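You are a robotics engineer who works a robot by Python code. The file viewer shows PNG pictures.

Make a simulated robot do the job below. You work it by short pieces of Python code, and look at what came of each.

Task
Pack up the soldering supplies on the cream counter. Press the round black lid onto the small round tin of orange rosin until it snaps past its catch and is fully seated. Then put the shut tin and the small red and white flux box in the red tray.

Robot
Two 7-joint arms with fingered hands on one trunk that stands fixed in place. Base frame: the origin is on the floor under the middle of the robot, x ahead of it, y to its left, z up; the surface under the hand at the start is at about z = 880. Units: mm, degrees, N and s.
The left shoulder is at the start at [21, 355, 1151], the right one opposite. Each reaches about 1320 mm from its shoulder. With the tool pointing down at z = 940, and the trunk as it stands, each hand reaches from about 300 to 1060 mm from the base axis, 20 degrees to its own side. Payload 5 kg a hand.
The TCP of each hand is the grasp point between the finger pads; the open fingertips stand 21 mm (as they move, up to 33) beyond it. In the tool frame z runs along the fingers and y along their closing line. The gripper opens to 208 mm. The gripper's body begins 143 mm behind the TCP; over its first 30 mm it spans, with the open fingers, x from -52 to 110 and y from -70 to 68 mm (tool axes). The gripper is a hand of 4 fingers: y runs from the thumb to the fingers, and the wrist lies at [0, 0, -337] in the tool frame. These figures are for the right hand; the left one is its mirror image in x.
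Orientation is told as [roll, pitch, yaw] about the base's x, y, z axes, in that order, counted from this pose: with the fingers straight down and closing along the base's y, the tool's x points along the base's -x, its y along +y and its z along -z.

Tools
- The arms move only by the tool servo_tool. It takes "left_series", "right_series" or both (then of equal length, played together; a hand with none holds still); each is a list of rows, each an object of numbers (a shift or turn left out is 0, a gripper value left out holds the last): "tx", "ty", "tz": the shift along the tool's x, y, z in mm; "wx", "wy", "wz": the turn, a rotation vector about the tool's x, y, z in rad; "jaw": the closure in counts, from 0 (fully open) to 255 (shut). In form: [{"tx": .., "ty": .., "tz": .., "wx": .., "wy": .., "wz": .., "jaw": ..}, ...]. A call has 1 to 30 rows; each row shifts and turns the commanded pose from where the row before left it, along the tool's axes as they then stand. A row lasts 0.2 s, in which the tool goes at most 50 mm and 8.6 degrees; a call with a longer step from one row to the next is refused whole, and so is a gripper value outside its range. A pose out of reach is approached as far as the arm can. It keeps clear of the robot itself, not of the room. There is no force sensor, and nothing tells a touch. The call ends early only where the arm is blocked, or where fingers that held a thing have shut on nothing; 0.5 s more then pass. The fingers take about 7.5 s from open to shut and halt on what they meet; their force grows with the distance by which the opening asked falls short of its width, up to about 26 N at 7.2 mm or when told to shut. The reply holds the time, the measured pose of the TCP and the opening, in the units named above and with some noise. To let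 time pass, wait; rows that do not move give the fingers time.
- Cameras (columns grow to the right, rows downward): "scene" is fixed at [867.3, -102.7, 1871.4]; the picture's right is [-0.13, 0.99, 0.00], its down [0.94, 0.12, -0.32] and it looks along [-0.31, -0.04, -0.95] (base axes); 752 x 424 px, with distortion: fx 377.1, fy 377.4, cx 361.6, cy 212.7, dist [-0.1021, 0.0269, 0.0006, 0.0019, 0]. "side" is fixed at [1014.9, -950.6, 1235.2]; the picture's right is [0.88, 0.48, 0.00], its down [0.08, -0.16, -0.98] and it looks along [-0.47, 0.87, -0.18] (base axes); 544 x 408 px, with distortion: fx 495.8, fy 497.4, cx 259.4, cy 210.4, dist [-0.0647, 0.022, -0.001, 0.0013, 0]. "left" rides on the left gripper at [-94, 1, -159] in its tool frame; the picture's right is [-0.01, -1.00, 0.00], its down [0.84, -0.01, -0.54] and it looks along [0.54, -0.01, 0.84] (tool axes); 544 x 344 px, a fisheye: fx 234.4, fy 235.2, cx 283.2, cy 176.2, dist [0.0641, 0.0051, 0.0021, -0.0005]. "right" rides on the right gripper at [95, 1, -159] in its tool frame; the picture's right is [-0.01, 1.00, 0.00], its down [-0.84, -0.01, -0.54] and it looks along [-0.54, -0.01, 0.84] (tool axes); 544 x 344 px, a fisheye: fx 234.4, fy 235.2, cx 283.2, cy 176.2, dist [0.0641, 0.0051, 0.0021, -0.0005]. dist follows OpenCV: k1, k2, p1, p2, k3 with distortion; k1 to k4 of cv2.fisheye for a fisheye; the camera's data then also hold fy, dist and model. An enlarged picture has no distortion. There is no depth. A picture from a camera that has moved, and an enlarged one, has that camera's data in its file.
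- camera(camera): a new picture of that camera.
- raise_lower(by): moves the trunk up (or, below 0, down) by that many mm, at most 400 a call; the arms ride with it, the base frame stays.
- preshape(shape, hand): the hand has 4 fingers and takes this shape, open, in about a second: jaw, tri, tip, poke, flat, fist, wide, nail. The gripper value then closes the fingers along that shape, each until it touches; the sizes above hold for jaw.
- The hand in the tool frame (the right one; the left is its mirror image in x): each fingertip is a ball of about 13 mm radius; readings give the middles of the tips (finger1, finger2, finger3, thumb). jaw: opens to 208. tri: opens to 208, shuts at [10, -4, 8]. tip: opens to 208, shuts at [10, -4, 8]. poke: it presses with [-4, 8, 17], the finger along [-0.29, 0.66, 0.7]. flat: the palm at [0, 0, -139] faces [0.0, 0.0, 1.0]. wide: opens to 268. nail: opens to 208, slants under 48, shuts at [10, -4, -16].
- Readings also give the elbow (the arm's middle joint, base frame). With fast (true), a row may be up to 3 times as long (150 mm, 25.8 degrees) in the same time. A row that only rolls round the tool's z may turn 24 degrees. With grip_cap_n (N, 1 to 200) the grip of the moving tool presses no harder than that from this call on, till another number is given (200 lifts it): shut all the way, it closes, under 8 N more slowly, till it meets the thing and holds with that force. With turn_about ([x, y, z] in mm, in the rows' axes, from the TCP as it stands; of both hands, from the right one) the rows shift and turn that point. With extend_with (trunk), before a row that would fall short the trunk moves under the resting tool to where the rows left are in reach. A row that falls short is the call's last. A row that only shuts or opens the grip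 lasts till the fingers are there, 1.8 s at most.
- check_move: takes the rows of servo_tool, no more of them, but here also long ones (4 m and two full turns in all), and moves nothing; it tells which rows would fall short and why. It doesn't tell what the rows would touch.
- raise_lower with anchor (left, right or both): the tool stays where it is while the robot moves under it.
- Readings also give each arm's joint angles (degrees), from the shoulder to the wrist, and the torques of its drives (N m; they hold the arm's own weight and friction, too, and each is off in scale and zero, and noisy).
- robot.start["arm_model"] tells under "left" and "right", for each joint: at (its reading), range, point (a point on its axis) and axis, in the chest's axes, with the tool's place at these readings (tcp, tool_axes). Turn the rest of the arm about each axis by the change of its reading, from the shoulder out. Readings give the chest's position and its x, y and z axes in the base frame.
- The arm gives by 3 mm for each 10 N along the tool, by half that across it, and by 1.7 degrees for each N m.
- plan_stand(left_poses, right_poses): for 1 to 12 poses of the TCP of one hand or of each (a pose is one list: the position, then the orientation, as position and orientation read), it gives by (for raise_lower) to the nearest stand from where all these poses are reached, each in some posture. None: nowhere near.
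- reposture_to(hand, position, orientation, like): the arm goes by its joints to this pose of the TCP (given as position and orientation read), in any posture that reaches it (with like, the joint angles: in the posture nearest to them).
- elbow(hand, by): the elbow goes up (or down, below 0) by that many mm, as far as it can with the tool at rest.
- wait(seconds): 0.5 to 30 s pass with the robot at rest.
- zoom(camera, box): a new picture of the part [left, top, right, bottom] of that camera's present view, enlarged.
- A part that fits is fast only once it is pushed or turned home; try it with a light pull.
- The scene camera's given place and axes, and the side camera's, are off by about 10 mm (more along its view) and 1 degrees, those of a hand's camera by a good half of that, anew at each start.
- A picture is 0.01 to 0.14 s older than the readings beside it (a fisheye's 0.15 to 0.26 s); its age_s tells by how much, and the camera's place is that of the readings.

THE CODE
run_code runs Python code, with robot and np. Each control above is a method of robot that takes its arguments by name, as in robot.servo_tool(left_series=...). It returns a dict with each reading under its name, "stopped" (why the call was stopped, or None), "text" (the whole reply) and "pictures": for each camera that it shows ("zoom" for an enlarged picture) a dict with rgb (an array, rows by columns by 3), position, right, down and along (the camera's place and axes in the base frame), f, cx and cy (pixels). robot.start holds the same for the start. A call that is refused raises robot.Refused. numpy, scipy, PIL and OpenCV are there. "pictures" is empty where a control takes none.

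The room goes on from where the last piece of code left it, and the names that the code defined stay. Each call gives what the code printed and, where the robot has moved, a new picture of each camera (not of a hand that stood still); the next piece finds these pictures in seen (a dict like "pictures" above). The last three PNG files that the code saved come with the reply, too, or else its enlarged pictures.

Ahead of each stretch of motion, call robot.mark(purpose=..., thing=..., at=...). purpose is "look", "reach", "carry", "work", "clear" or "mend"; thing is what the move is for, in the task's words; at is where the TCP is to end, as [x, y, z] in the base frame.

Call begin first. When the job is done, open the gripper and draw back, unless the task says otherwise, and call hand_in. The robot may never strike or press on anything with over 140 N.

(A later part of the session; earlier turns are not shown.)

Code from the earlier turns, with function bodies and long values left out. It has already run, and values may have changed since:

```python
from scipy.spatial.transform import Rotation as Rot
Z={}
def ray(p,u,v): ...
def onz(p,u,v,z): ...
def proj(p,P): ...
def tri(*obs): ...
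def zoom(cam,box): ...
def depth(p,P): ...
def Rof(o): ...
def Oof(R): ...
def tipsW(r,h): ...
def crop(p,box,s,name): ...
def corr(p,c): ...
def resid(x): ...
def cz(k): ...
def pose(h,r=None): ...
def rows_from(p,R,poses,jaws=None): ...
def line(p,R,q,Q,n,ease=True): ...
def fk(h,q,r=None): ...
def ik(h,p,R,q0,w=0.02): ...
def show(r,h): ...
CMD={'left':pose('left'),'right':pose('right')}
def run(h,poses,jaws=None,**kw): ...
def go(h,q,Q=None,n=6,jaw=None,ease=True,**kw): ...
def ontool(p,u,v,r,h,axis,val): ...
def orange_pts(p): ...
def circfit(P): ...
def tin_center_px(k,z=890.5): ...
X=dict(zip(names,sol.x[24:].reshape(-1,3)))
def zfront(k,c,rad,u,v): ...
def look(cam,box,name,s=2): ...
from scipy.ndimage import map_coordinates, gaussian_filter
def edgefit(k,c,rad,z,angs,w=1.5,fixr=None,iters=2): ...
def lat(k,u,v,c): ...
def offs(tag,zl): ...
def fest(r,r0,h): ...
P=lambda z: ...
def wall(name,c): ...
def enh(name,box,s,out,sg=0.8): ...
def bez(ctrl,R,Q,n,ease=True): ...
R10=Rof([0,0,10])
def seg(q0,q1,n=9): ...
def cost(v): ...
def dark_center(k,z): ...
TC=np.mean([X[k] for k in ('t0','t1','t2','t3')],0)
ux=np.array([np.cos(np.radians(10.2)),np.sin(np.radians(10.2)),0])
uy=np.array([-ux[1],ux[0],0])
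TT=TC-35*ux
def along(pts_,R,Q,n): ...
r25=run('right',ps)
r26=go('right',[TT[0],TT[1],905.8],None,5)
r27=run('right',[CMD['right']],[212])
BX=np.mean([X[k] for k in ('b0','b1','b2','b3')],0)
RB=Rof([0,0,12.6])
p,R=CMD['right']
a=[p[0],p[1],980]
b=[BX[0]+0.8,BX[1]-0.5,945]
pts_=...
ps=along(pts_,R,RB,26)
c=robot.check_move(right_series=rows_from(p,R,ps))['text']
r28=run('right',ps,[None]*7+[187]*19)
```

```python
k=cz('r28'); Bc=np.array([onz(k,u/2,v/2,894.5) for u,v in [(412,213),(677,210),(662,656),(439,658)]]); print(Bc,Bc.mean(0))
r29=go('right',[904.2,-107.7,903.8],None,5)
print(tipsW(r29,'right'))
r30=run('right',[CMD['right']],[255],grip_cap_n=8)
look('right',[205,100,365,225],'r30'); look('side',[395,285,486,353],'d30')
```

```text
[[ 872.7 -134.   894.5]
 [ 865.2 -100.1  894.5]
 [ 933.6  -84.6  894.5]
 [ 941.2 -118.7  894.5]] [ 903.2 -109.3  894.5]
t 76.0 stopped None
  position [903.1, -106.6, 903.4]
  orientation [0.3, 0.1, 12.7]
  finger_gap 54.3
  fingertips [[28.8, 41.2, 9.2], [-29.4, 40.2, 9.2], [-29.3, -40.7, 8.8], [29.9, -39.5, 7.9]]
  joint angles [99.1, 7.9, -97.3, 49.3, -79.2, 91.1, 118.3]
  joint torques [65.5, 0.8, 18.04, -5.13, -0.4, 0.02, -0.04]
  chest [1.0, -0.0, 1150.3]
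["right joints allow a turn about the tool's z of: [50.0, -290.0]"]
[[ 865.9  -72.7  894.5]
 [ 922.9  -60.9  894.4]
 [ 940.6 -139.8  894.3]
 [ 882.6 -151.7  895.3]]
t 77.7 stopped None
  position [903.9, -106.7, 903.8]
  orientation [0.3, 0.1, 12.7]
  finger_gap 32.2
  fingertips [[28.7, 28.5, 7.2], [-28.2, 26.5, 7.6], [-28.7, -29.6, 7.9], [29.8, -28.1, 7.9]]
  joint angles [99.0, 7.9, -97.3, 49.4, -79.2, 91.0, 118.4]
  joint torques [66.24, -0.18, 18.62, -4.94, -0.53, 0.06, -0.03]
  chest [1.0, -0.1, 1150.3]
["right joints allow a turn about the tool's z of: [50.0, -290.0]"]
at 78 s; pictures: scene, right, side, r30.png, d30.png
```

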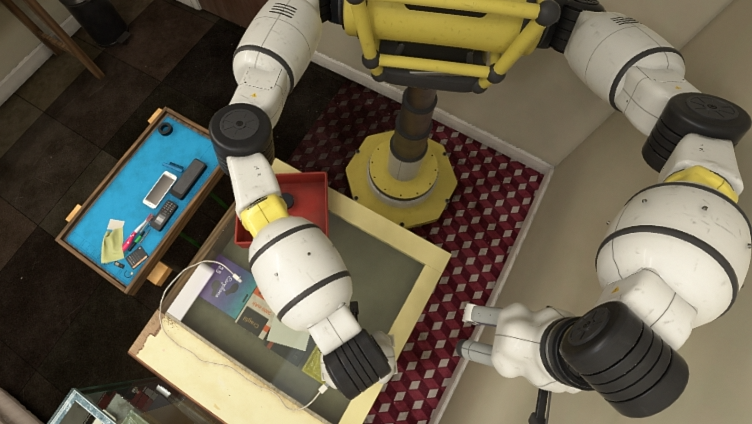

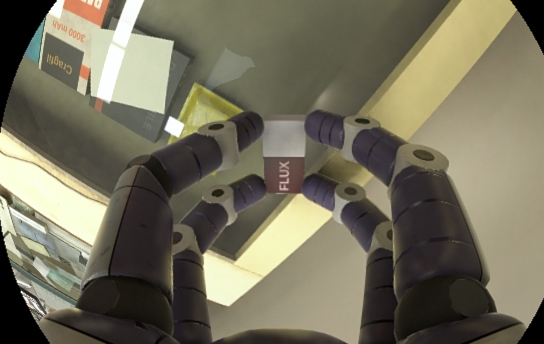

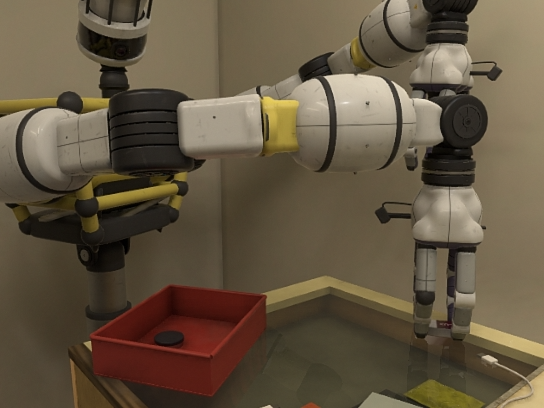

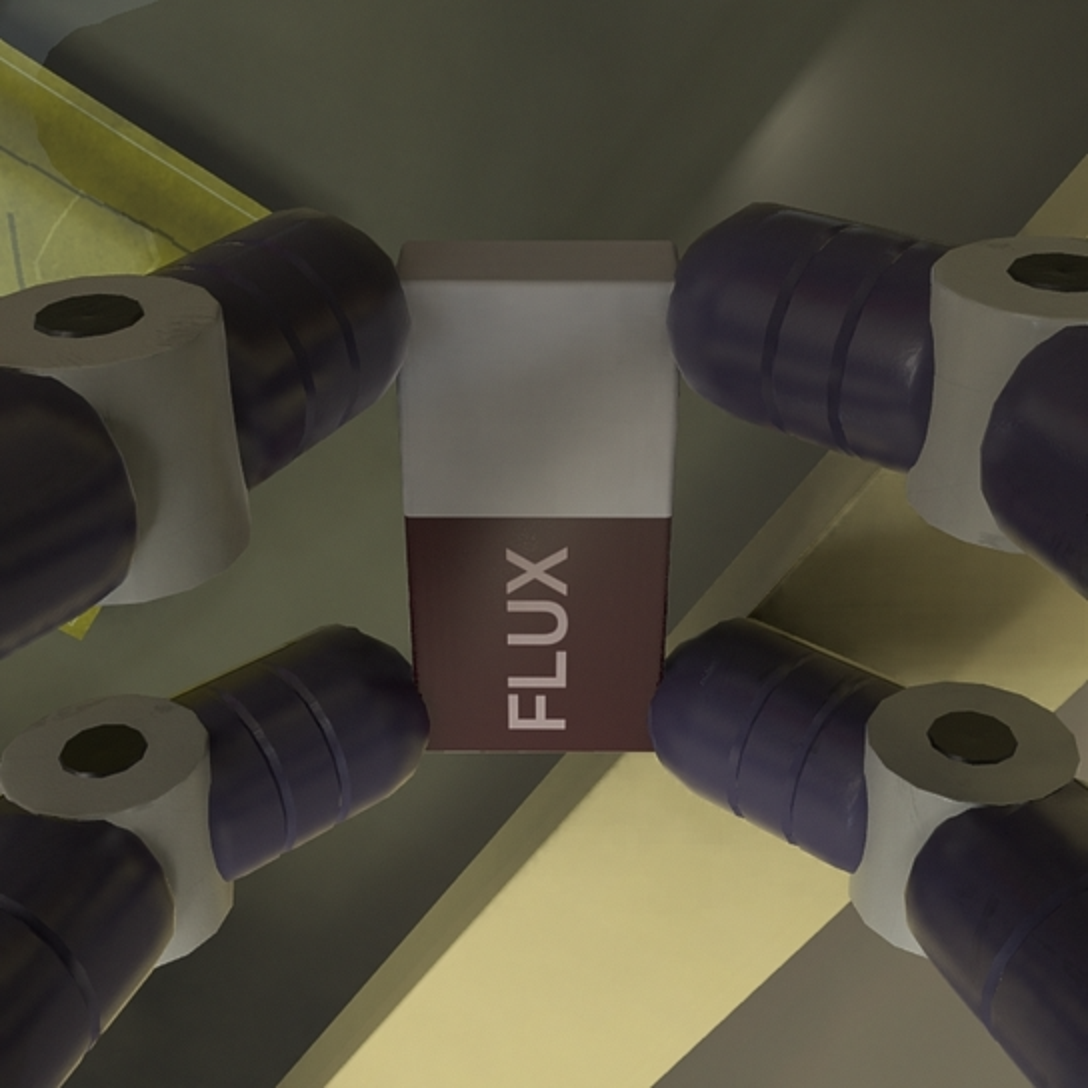

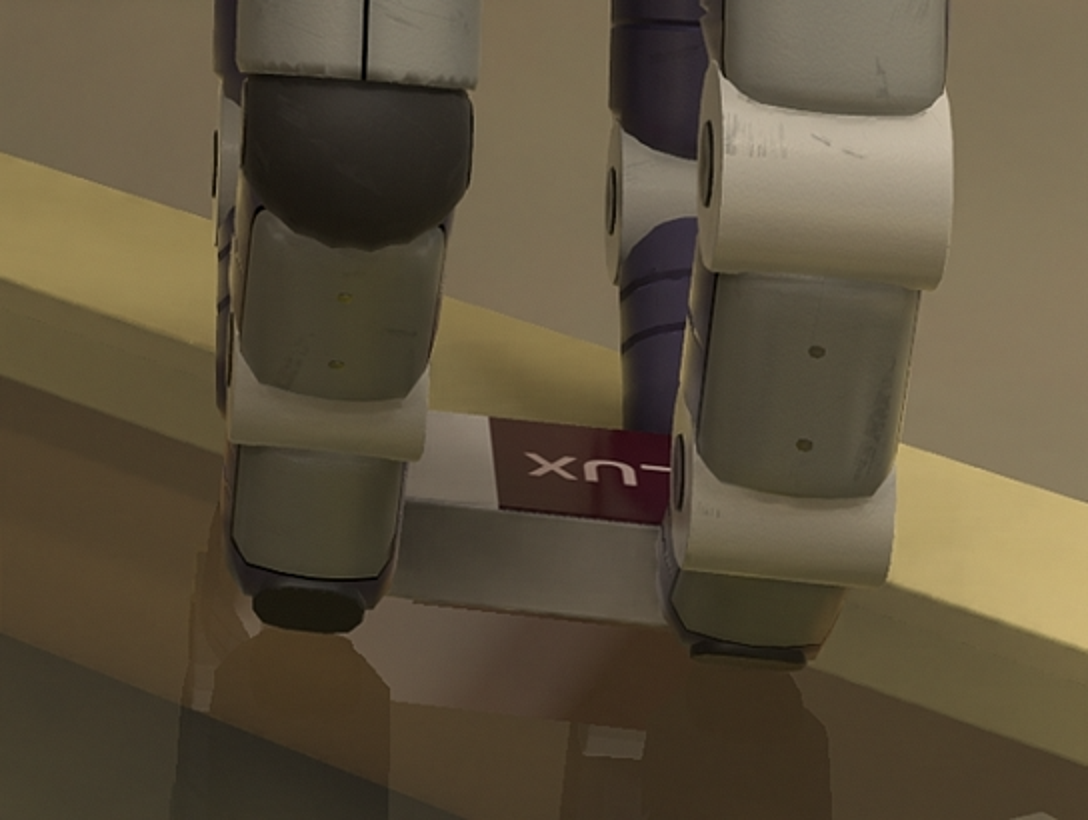

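```python
TB=TC+34*ux
robot.mark(purpose="carry",thing="red and white flux box",at=[float(TB[0]),float(TB[1]),907])
p,R=CMD['right']
r31=run('right',[(p+[0,0,z],R) for z in (3,9,17,26)])
k=look('right',[205,100,365,225],'r31',1)
def boxedge(a):
    g=a[200:320,225:320].astype(float).mean((1,2)); return 200+np.argmin(np.gradient(gaussian_filter(g,1)))
e0,e1=boxedge(Z['r30']['rgb']),boxedge(Z['r31']['rgb']); print(e0,e1)
assert abs(e0-e1)<5 and r31['right_finger_gap']>26
p,R=CMD['right']
pts_=np.array([p]+[a for a,_ in bez([p,p+[0,0,70],[740,-235,1015],[TB[0],TB[1],1035],[TB[0],TB[1],1010],[TB[0],TB[1],980]],R,R10,100,ease=False)]+[[TB[0],TB[1],926]])
ps=along(pts_,R,R10,25)
c=robot.check_move(right_series=rows_from(p,R,ps))['text']; print(c)
assert 'every row is in reach' in c
r32=run('right',ps)
look('right',[165,60,405,270],'r32'); look('side',[80,255,280,405],'d32')
```

```text
t 78.9 stopped None
  position [903.5, -107.8, 930.4]
  orientation [0.3, 0.0, 12.7]
  finger_gap 32.2
  fingertips [[28.7, 28.5, 7.2], [-28.2, 26.5, 7.6], [-28.7, -29.6, 7.9], [29.8, -28.1, 7.9]]
  joint angles [100.5, 7.7, -96.8, 48.6, -78.6, 92.6, 117.9]
  joint torques [66.19, -0.18, 18.96, -5.34, -0.36, 0.06, -0.2]
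  chest [0.9, -0.1, 1150.3]
["right joints allow a turn about the tool's z of: [50.0, -290.0]"]
258 258
every row is in reach
right fingertips at the last pose, as now bent (base frame): [[557.0, -332.0, 918.0], [614.0, -324.0, 918.0], [624.0, -378.0, 918.0], [566.0, -387.0, 918.0]]
t 84.2 stopped None
  position [588.9, -355.1, 926.6]
  orientation [0.0, 0.1, 10.0]
  finger_gap 32.1
  fingertips [[28.7, 27.3, 7.7], [-28.2, 26.5, 7.6], [-28.7, -29.6, 7.9], [29.8, -28.1, 7.9]]
  joint angles [107.1, 54.7, -97.1, 116.4, -78.2, 91.8, 141.2]
  joint torques [42.2, -7.36, 24.19, -6.0, -0.56, -0.01, 0.05]
  chest [0.6, -0.7, 1152.3]
["right joints allow a turn about the tool's z of: [30.0, -310.0]"]
at 84 s; pictures: scene, right, side, r31.png, r32.png, d32.png
```

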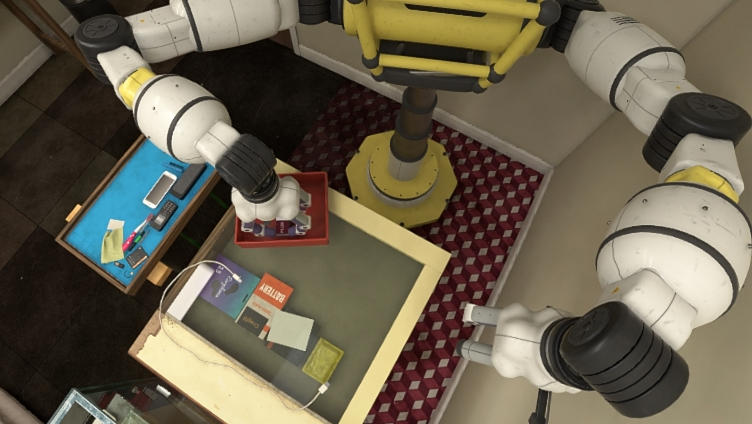

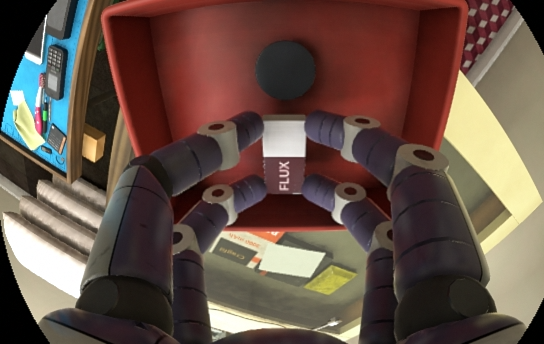

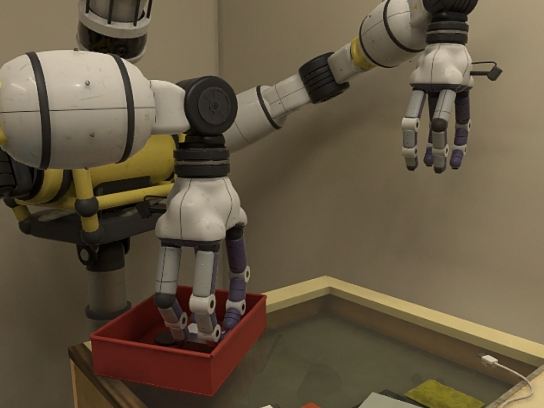

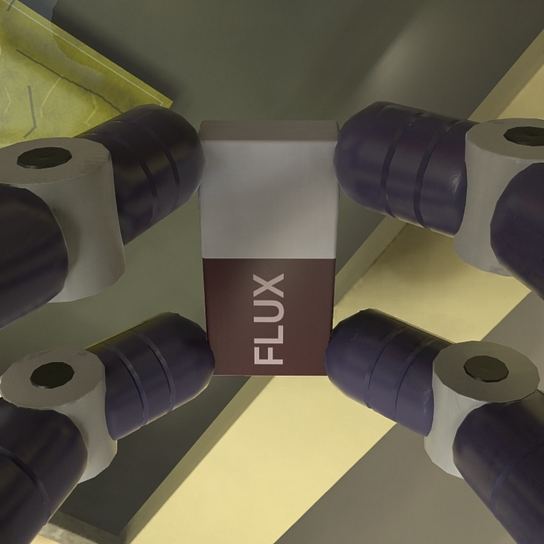

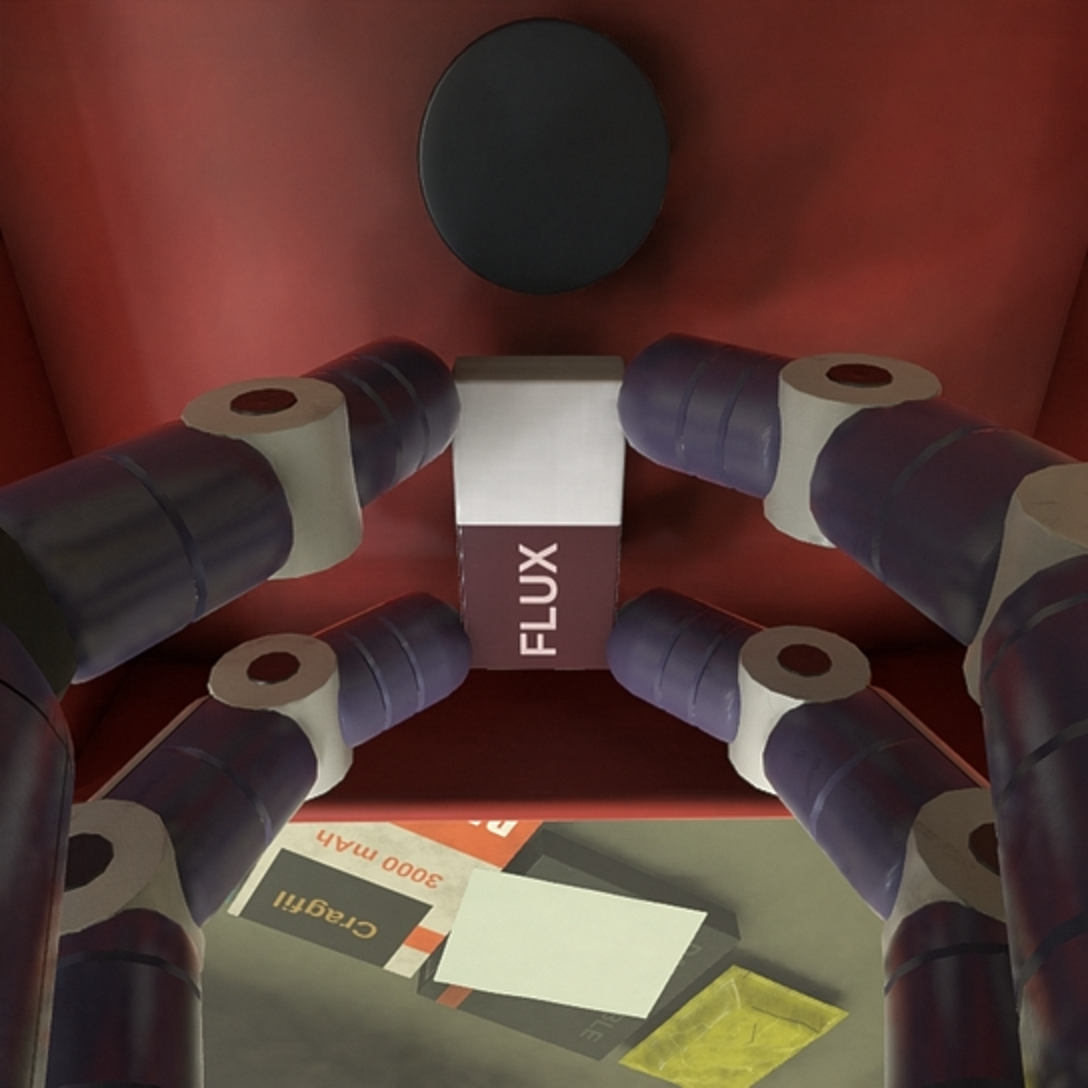

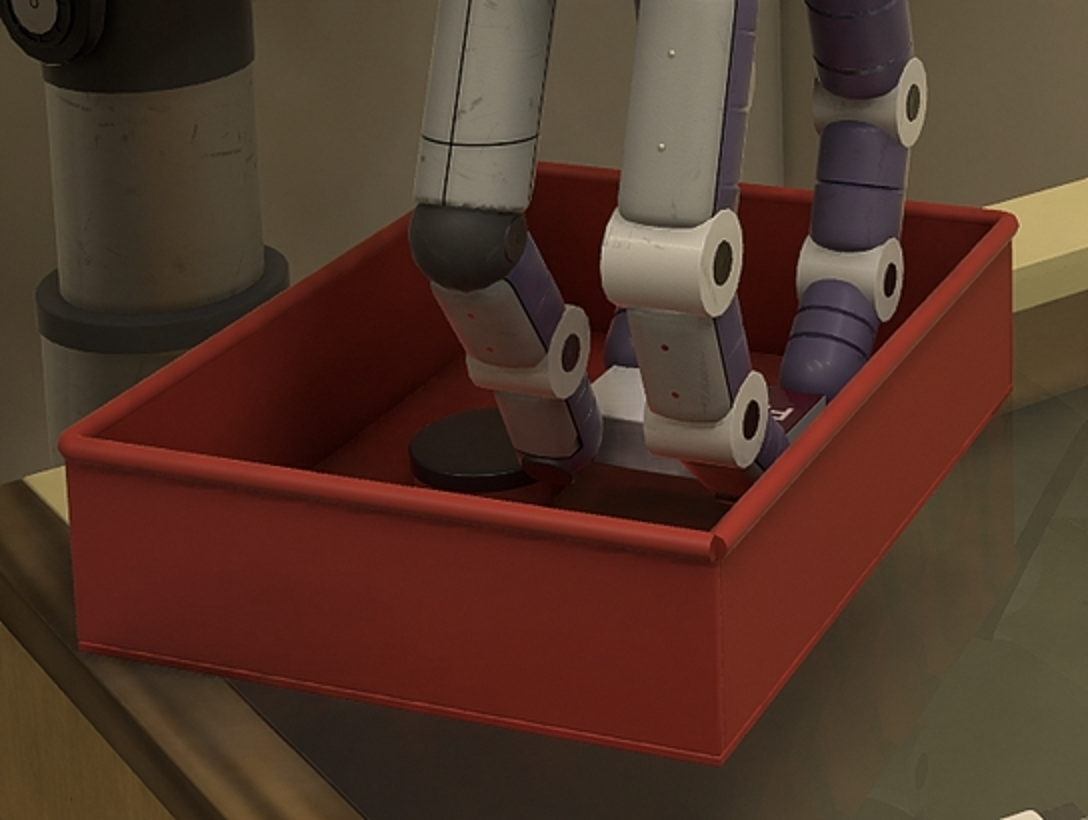

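```python
r33=go('right',[TB[0]+1.2,TB[1]+0.2,905.9],None,5)
print(fest(r33,r32,'right'))
assert r33['stopped'] is None and r33['right_position'][2]<908.5
robot.mark(purpose="clear",thing="red and white flux box",at=[float(TB[0]),float(TB[1]),1130])
r34=run('right',[CMD['right']],[195])
assert r34['right_finger_gap']>44
p,R=CMD['right']; ps=line(p,R,np.array([p[0],p[1],1130.]),R,14)
r35=run('right',ps,[None]*7+[150]*7)
look('scene',[220,160,350,260],'s35',1); look('right',[215,45,355,165],'r35'); look('side',[135,305,235,380],'d35')
```

```text
t 85.5 stopped None
  position [592.1, -354.4, 904.9]
  orientation [0.0, 0.1, 10.0]
  finger_gap 32.1
  fingertips [[28.7, 27.3, 7.7], [-28.2, 26.5, 7.6], [-28.7, -29.6, 7.9], [29.8, -28.1, 7.9]]
  joint angles [105.6, 54.8, -97.6, 116.7, -79.8, 90.5, 141.3]
  joint torques [40.47, -7.71, 24.29, -4.13, -0.68, -0.03, -0.13]
  chest [0.5, -0.8, 1152.4]
["right joints allow a turn about the tool's z of: [30.0, -310.0]"]
[ 3.8 -1.4  0.4]
t 86.8 stopped None
  position [591.5, -354.3, 906.3]
  orientation [0.0, 0.1, 10.0]
  finger_gap 50.8
  fingertips [[28.7, 35.2, 7.3], [-28.8, 34.2, 7.1], [-28.9, -36.2, 6.7], [29.3, -35.8, 7.8]]
  joint angles [105.6, 54.7, -97.7, 116.7, -79.9, 90.5, 141.3]
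  joint torques [41.56, -6.75, 24.71, -4.12, -0.53, 0.05, -0.04]
  chest [0.8, -0.8, 1152.3]
["right joints allow a turn about the tool's z of: [30.0, -310.0]"]
t 87.3 stopped stopped in row 2 (right hand): the held thing left the tool; the commanded pose is now the measured one
  position [592.5, -354.1, 907.5]
  orientation [0.0, 0.0, 10.0]
  finger_gap 47.2
  fingertips [[28.6, 36.3, 8.1], [-28.1, 37.6, 8.8], [-29.5, -37.3, 9.3], [28.9, -36.7, 8.9]]
  joint angles [105.7, 54.8, -97.5, 116.7, -79.7, 90.6, 141.3]
  joint torques [42.14, -6.61, 24.8, -5.18, -0.21, 0.21, 0.02]
  chest [0.7, -0.8, 1152.3]
["right joints allow a turn about the tool's z of: [30.0, -310.0]", 'stopped in row 2 (right hand): the held thing left the tool; the commanded pose is now the measured one']
at 87 s; pictures: scene, right, side, s35.png, r35.png, d35.png
```

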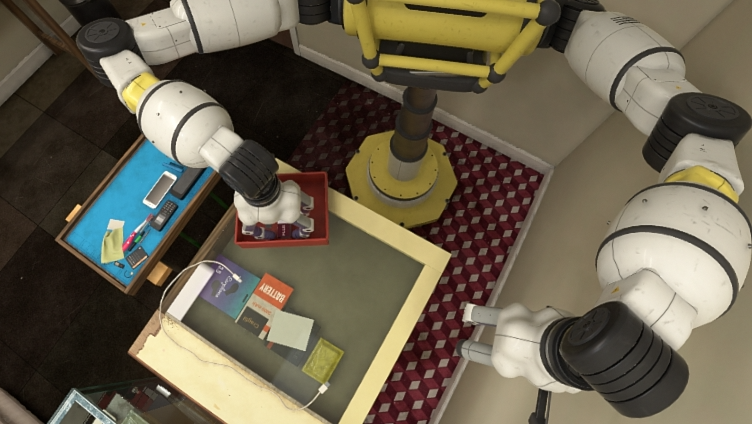

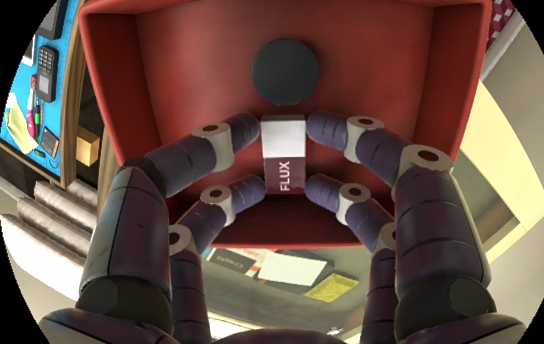

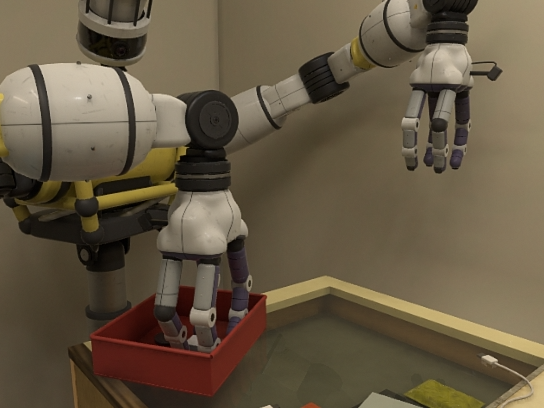

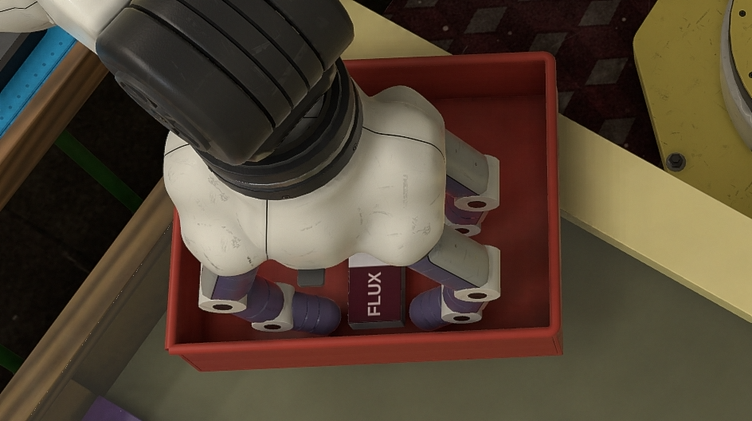

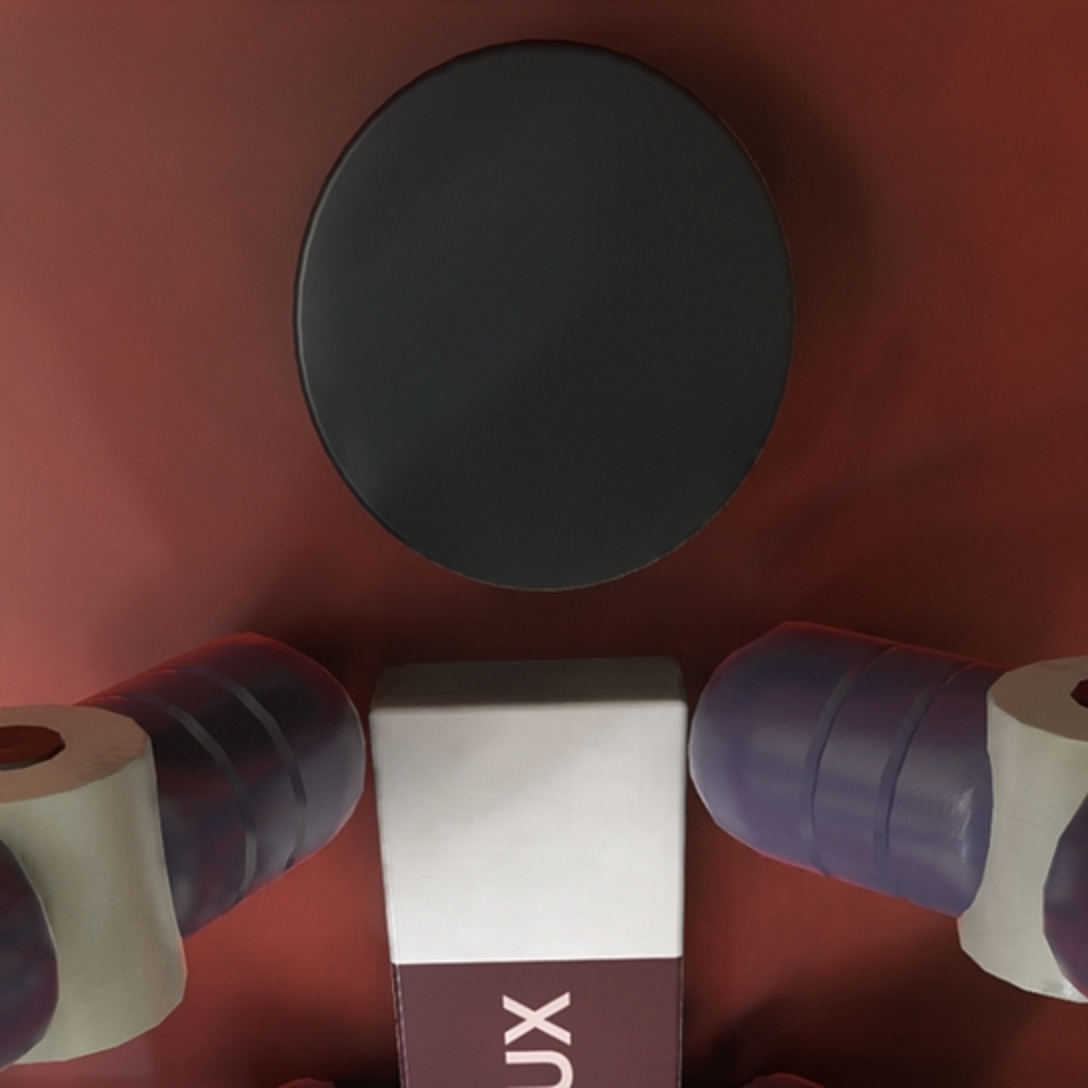

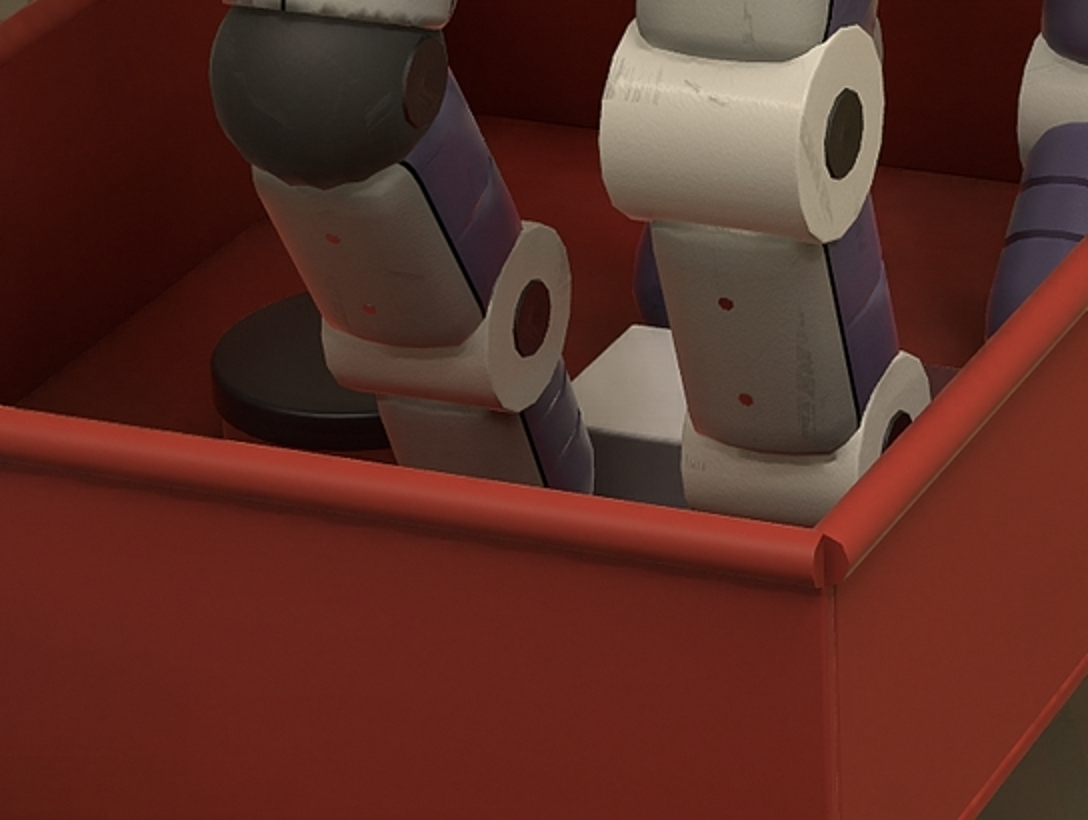

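```python
CMD['right']=pose('right')
p,R=CMD['right']; ps=line(p,R,np.array([p[0],p[1],1130.]),R,14)
r36=run('right',ps,[195]*7+[150]*7)
look('scene',[220,160,350,260],'s36',1); look('right',[215,40,355,160],'r36'); look('side',[135,305,235,380],'d36')
```

```text
t 90.6 stopped None
  position [592.0, -355.1, 1130.6]
  orientation [0.0, 0.1, 10.0]
  finger_gap 85.4
  fingertips [[28.3, 55.4, 8.5], [-29.3, 55.7, 8.7], [-29.1, -55.3, 8.5], [28.1, -55.5, 7.7]]
  joint angles [122.0, 50.0, -93.8, 105.6, -64.3, 104.0, 138.1]
  joint torques [40.91, -11.18, 23.26, -10.43, -0.41, -0.02, -0.04]
  chest [0.8, 0.4, 1152.6]
["right joints allow a turn about the tool's z of: [40.0, -310.0]"]
at 91 s; pictures: scene, right, side, s36.png, r36.png, d36.png
```

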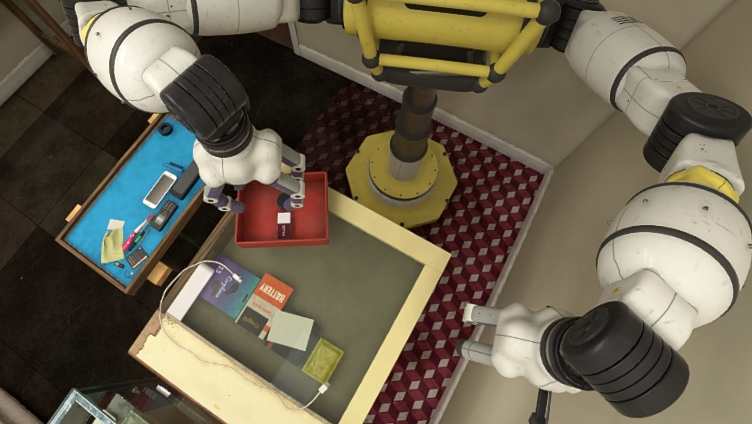

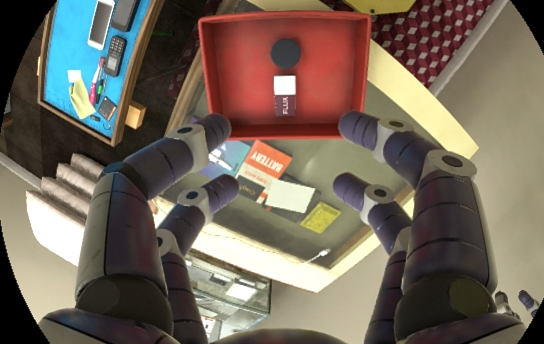

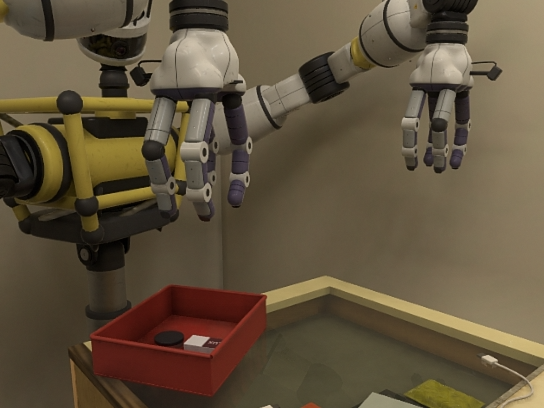

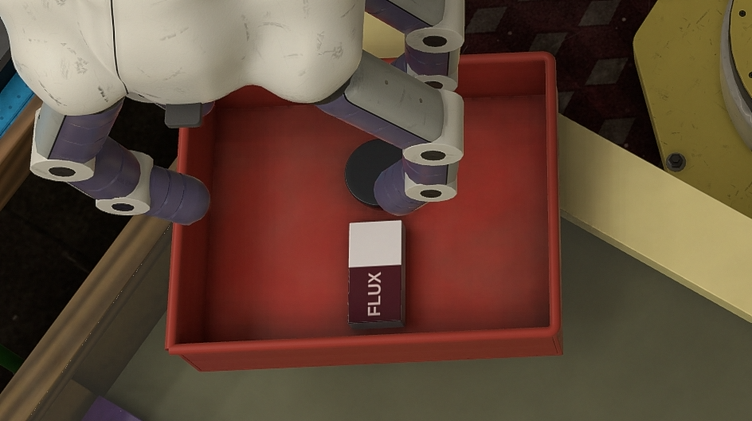

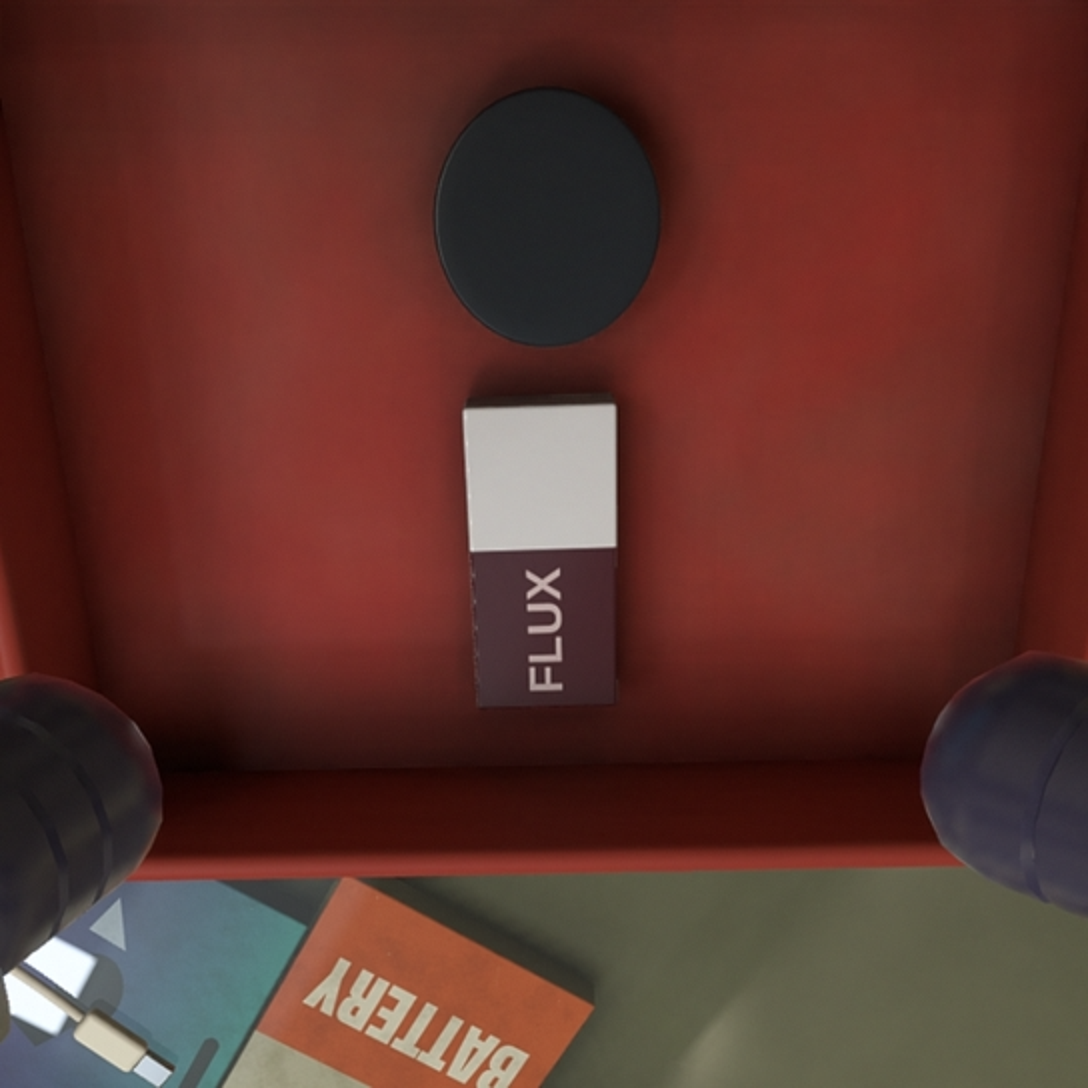

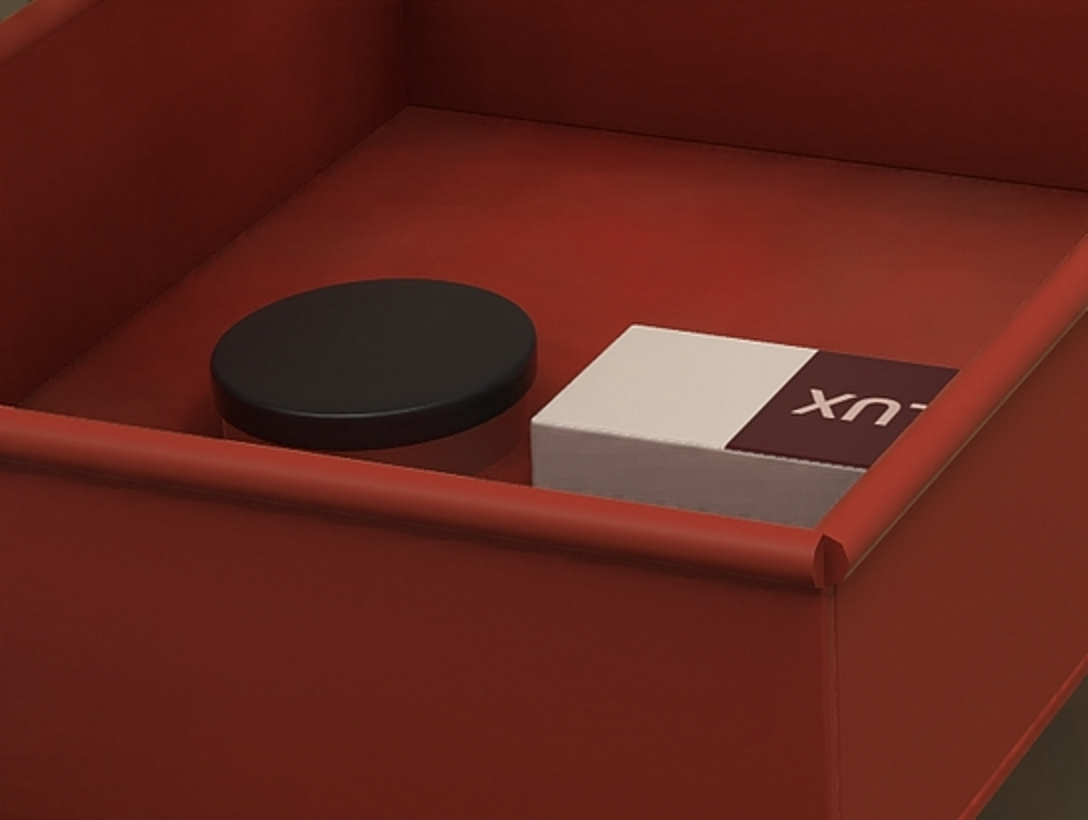

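Request:
hand_in()

```text
Handed in.
```

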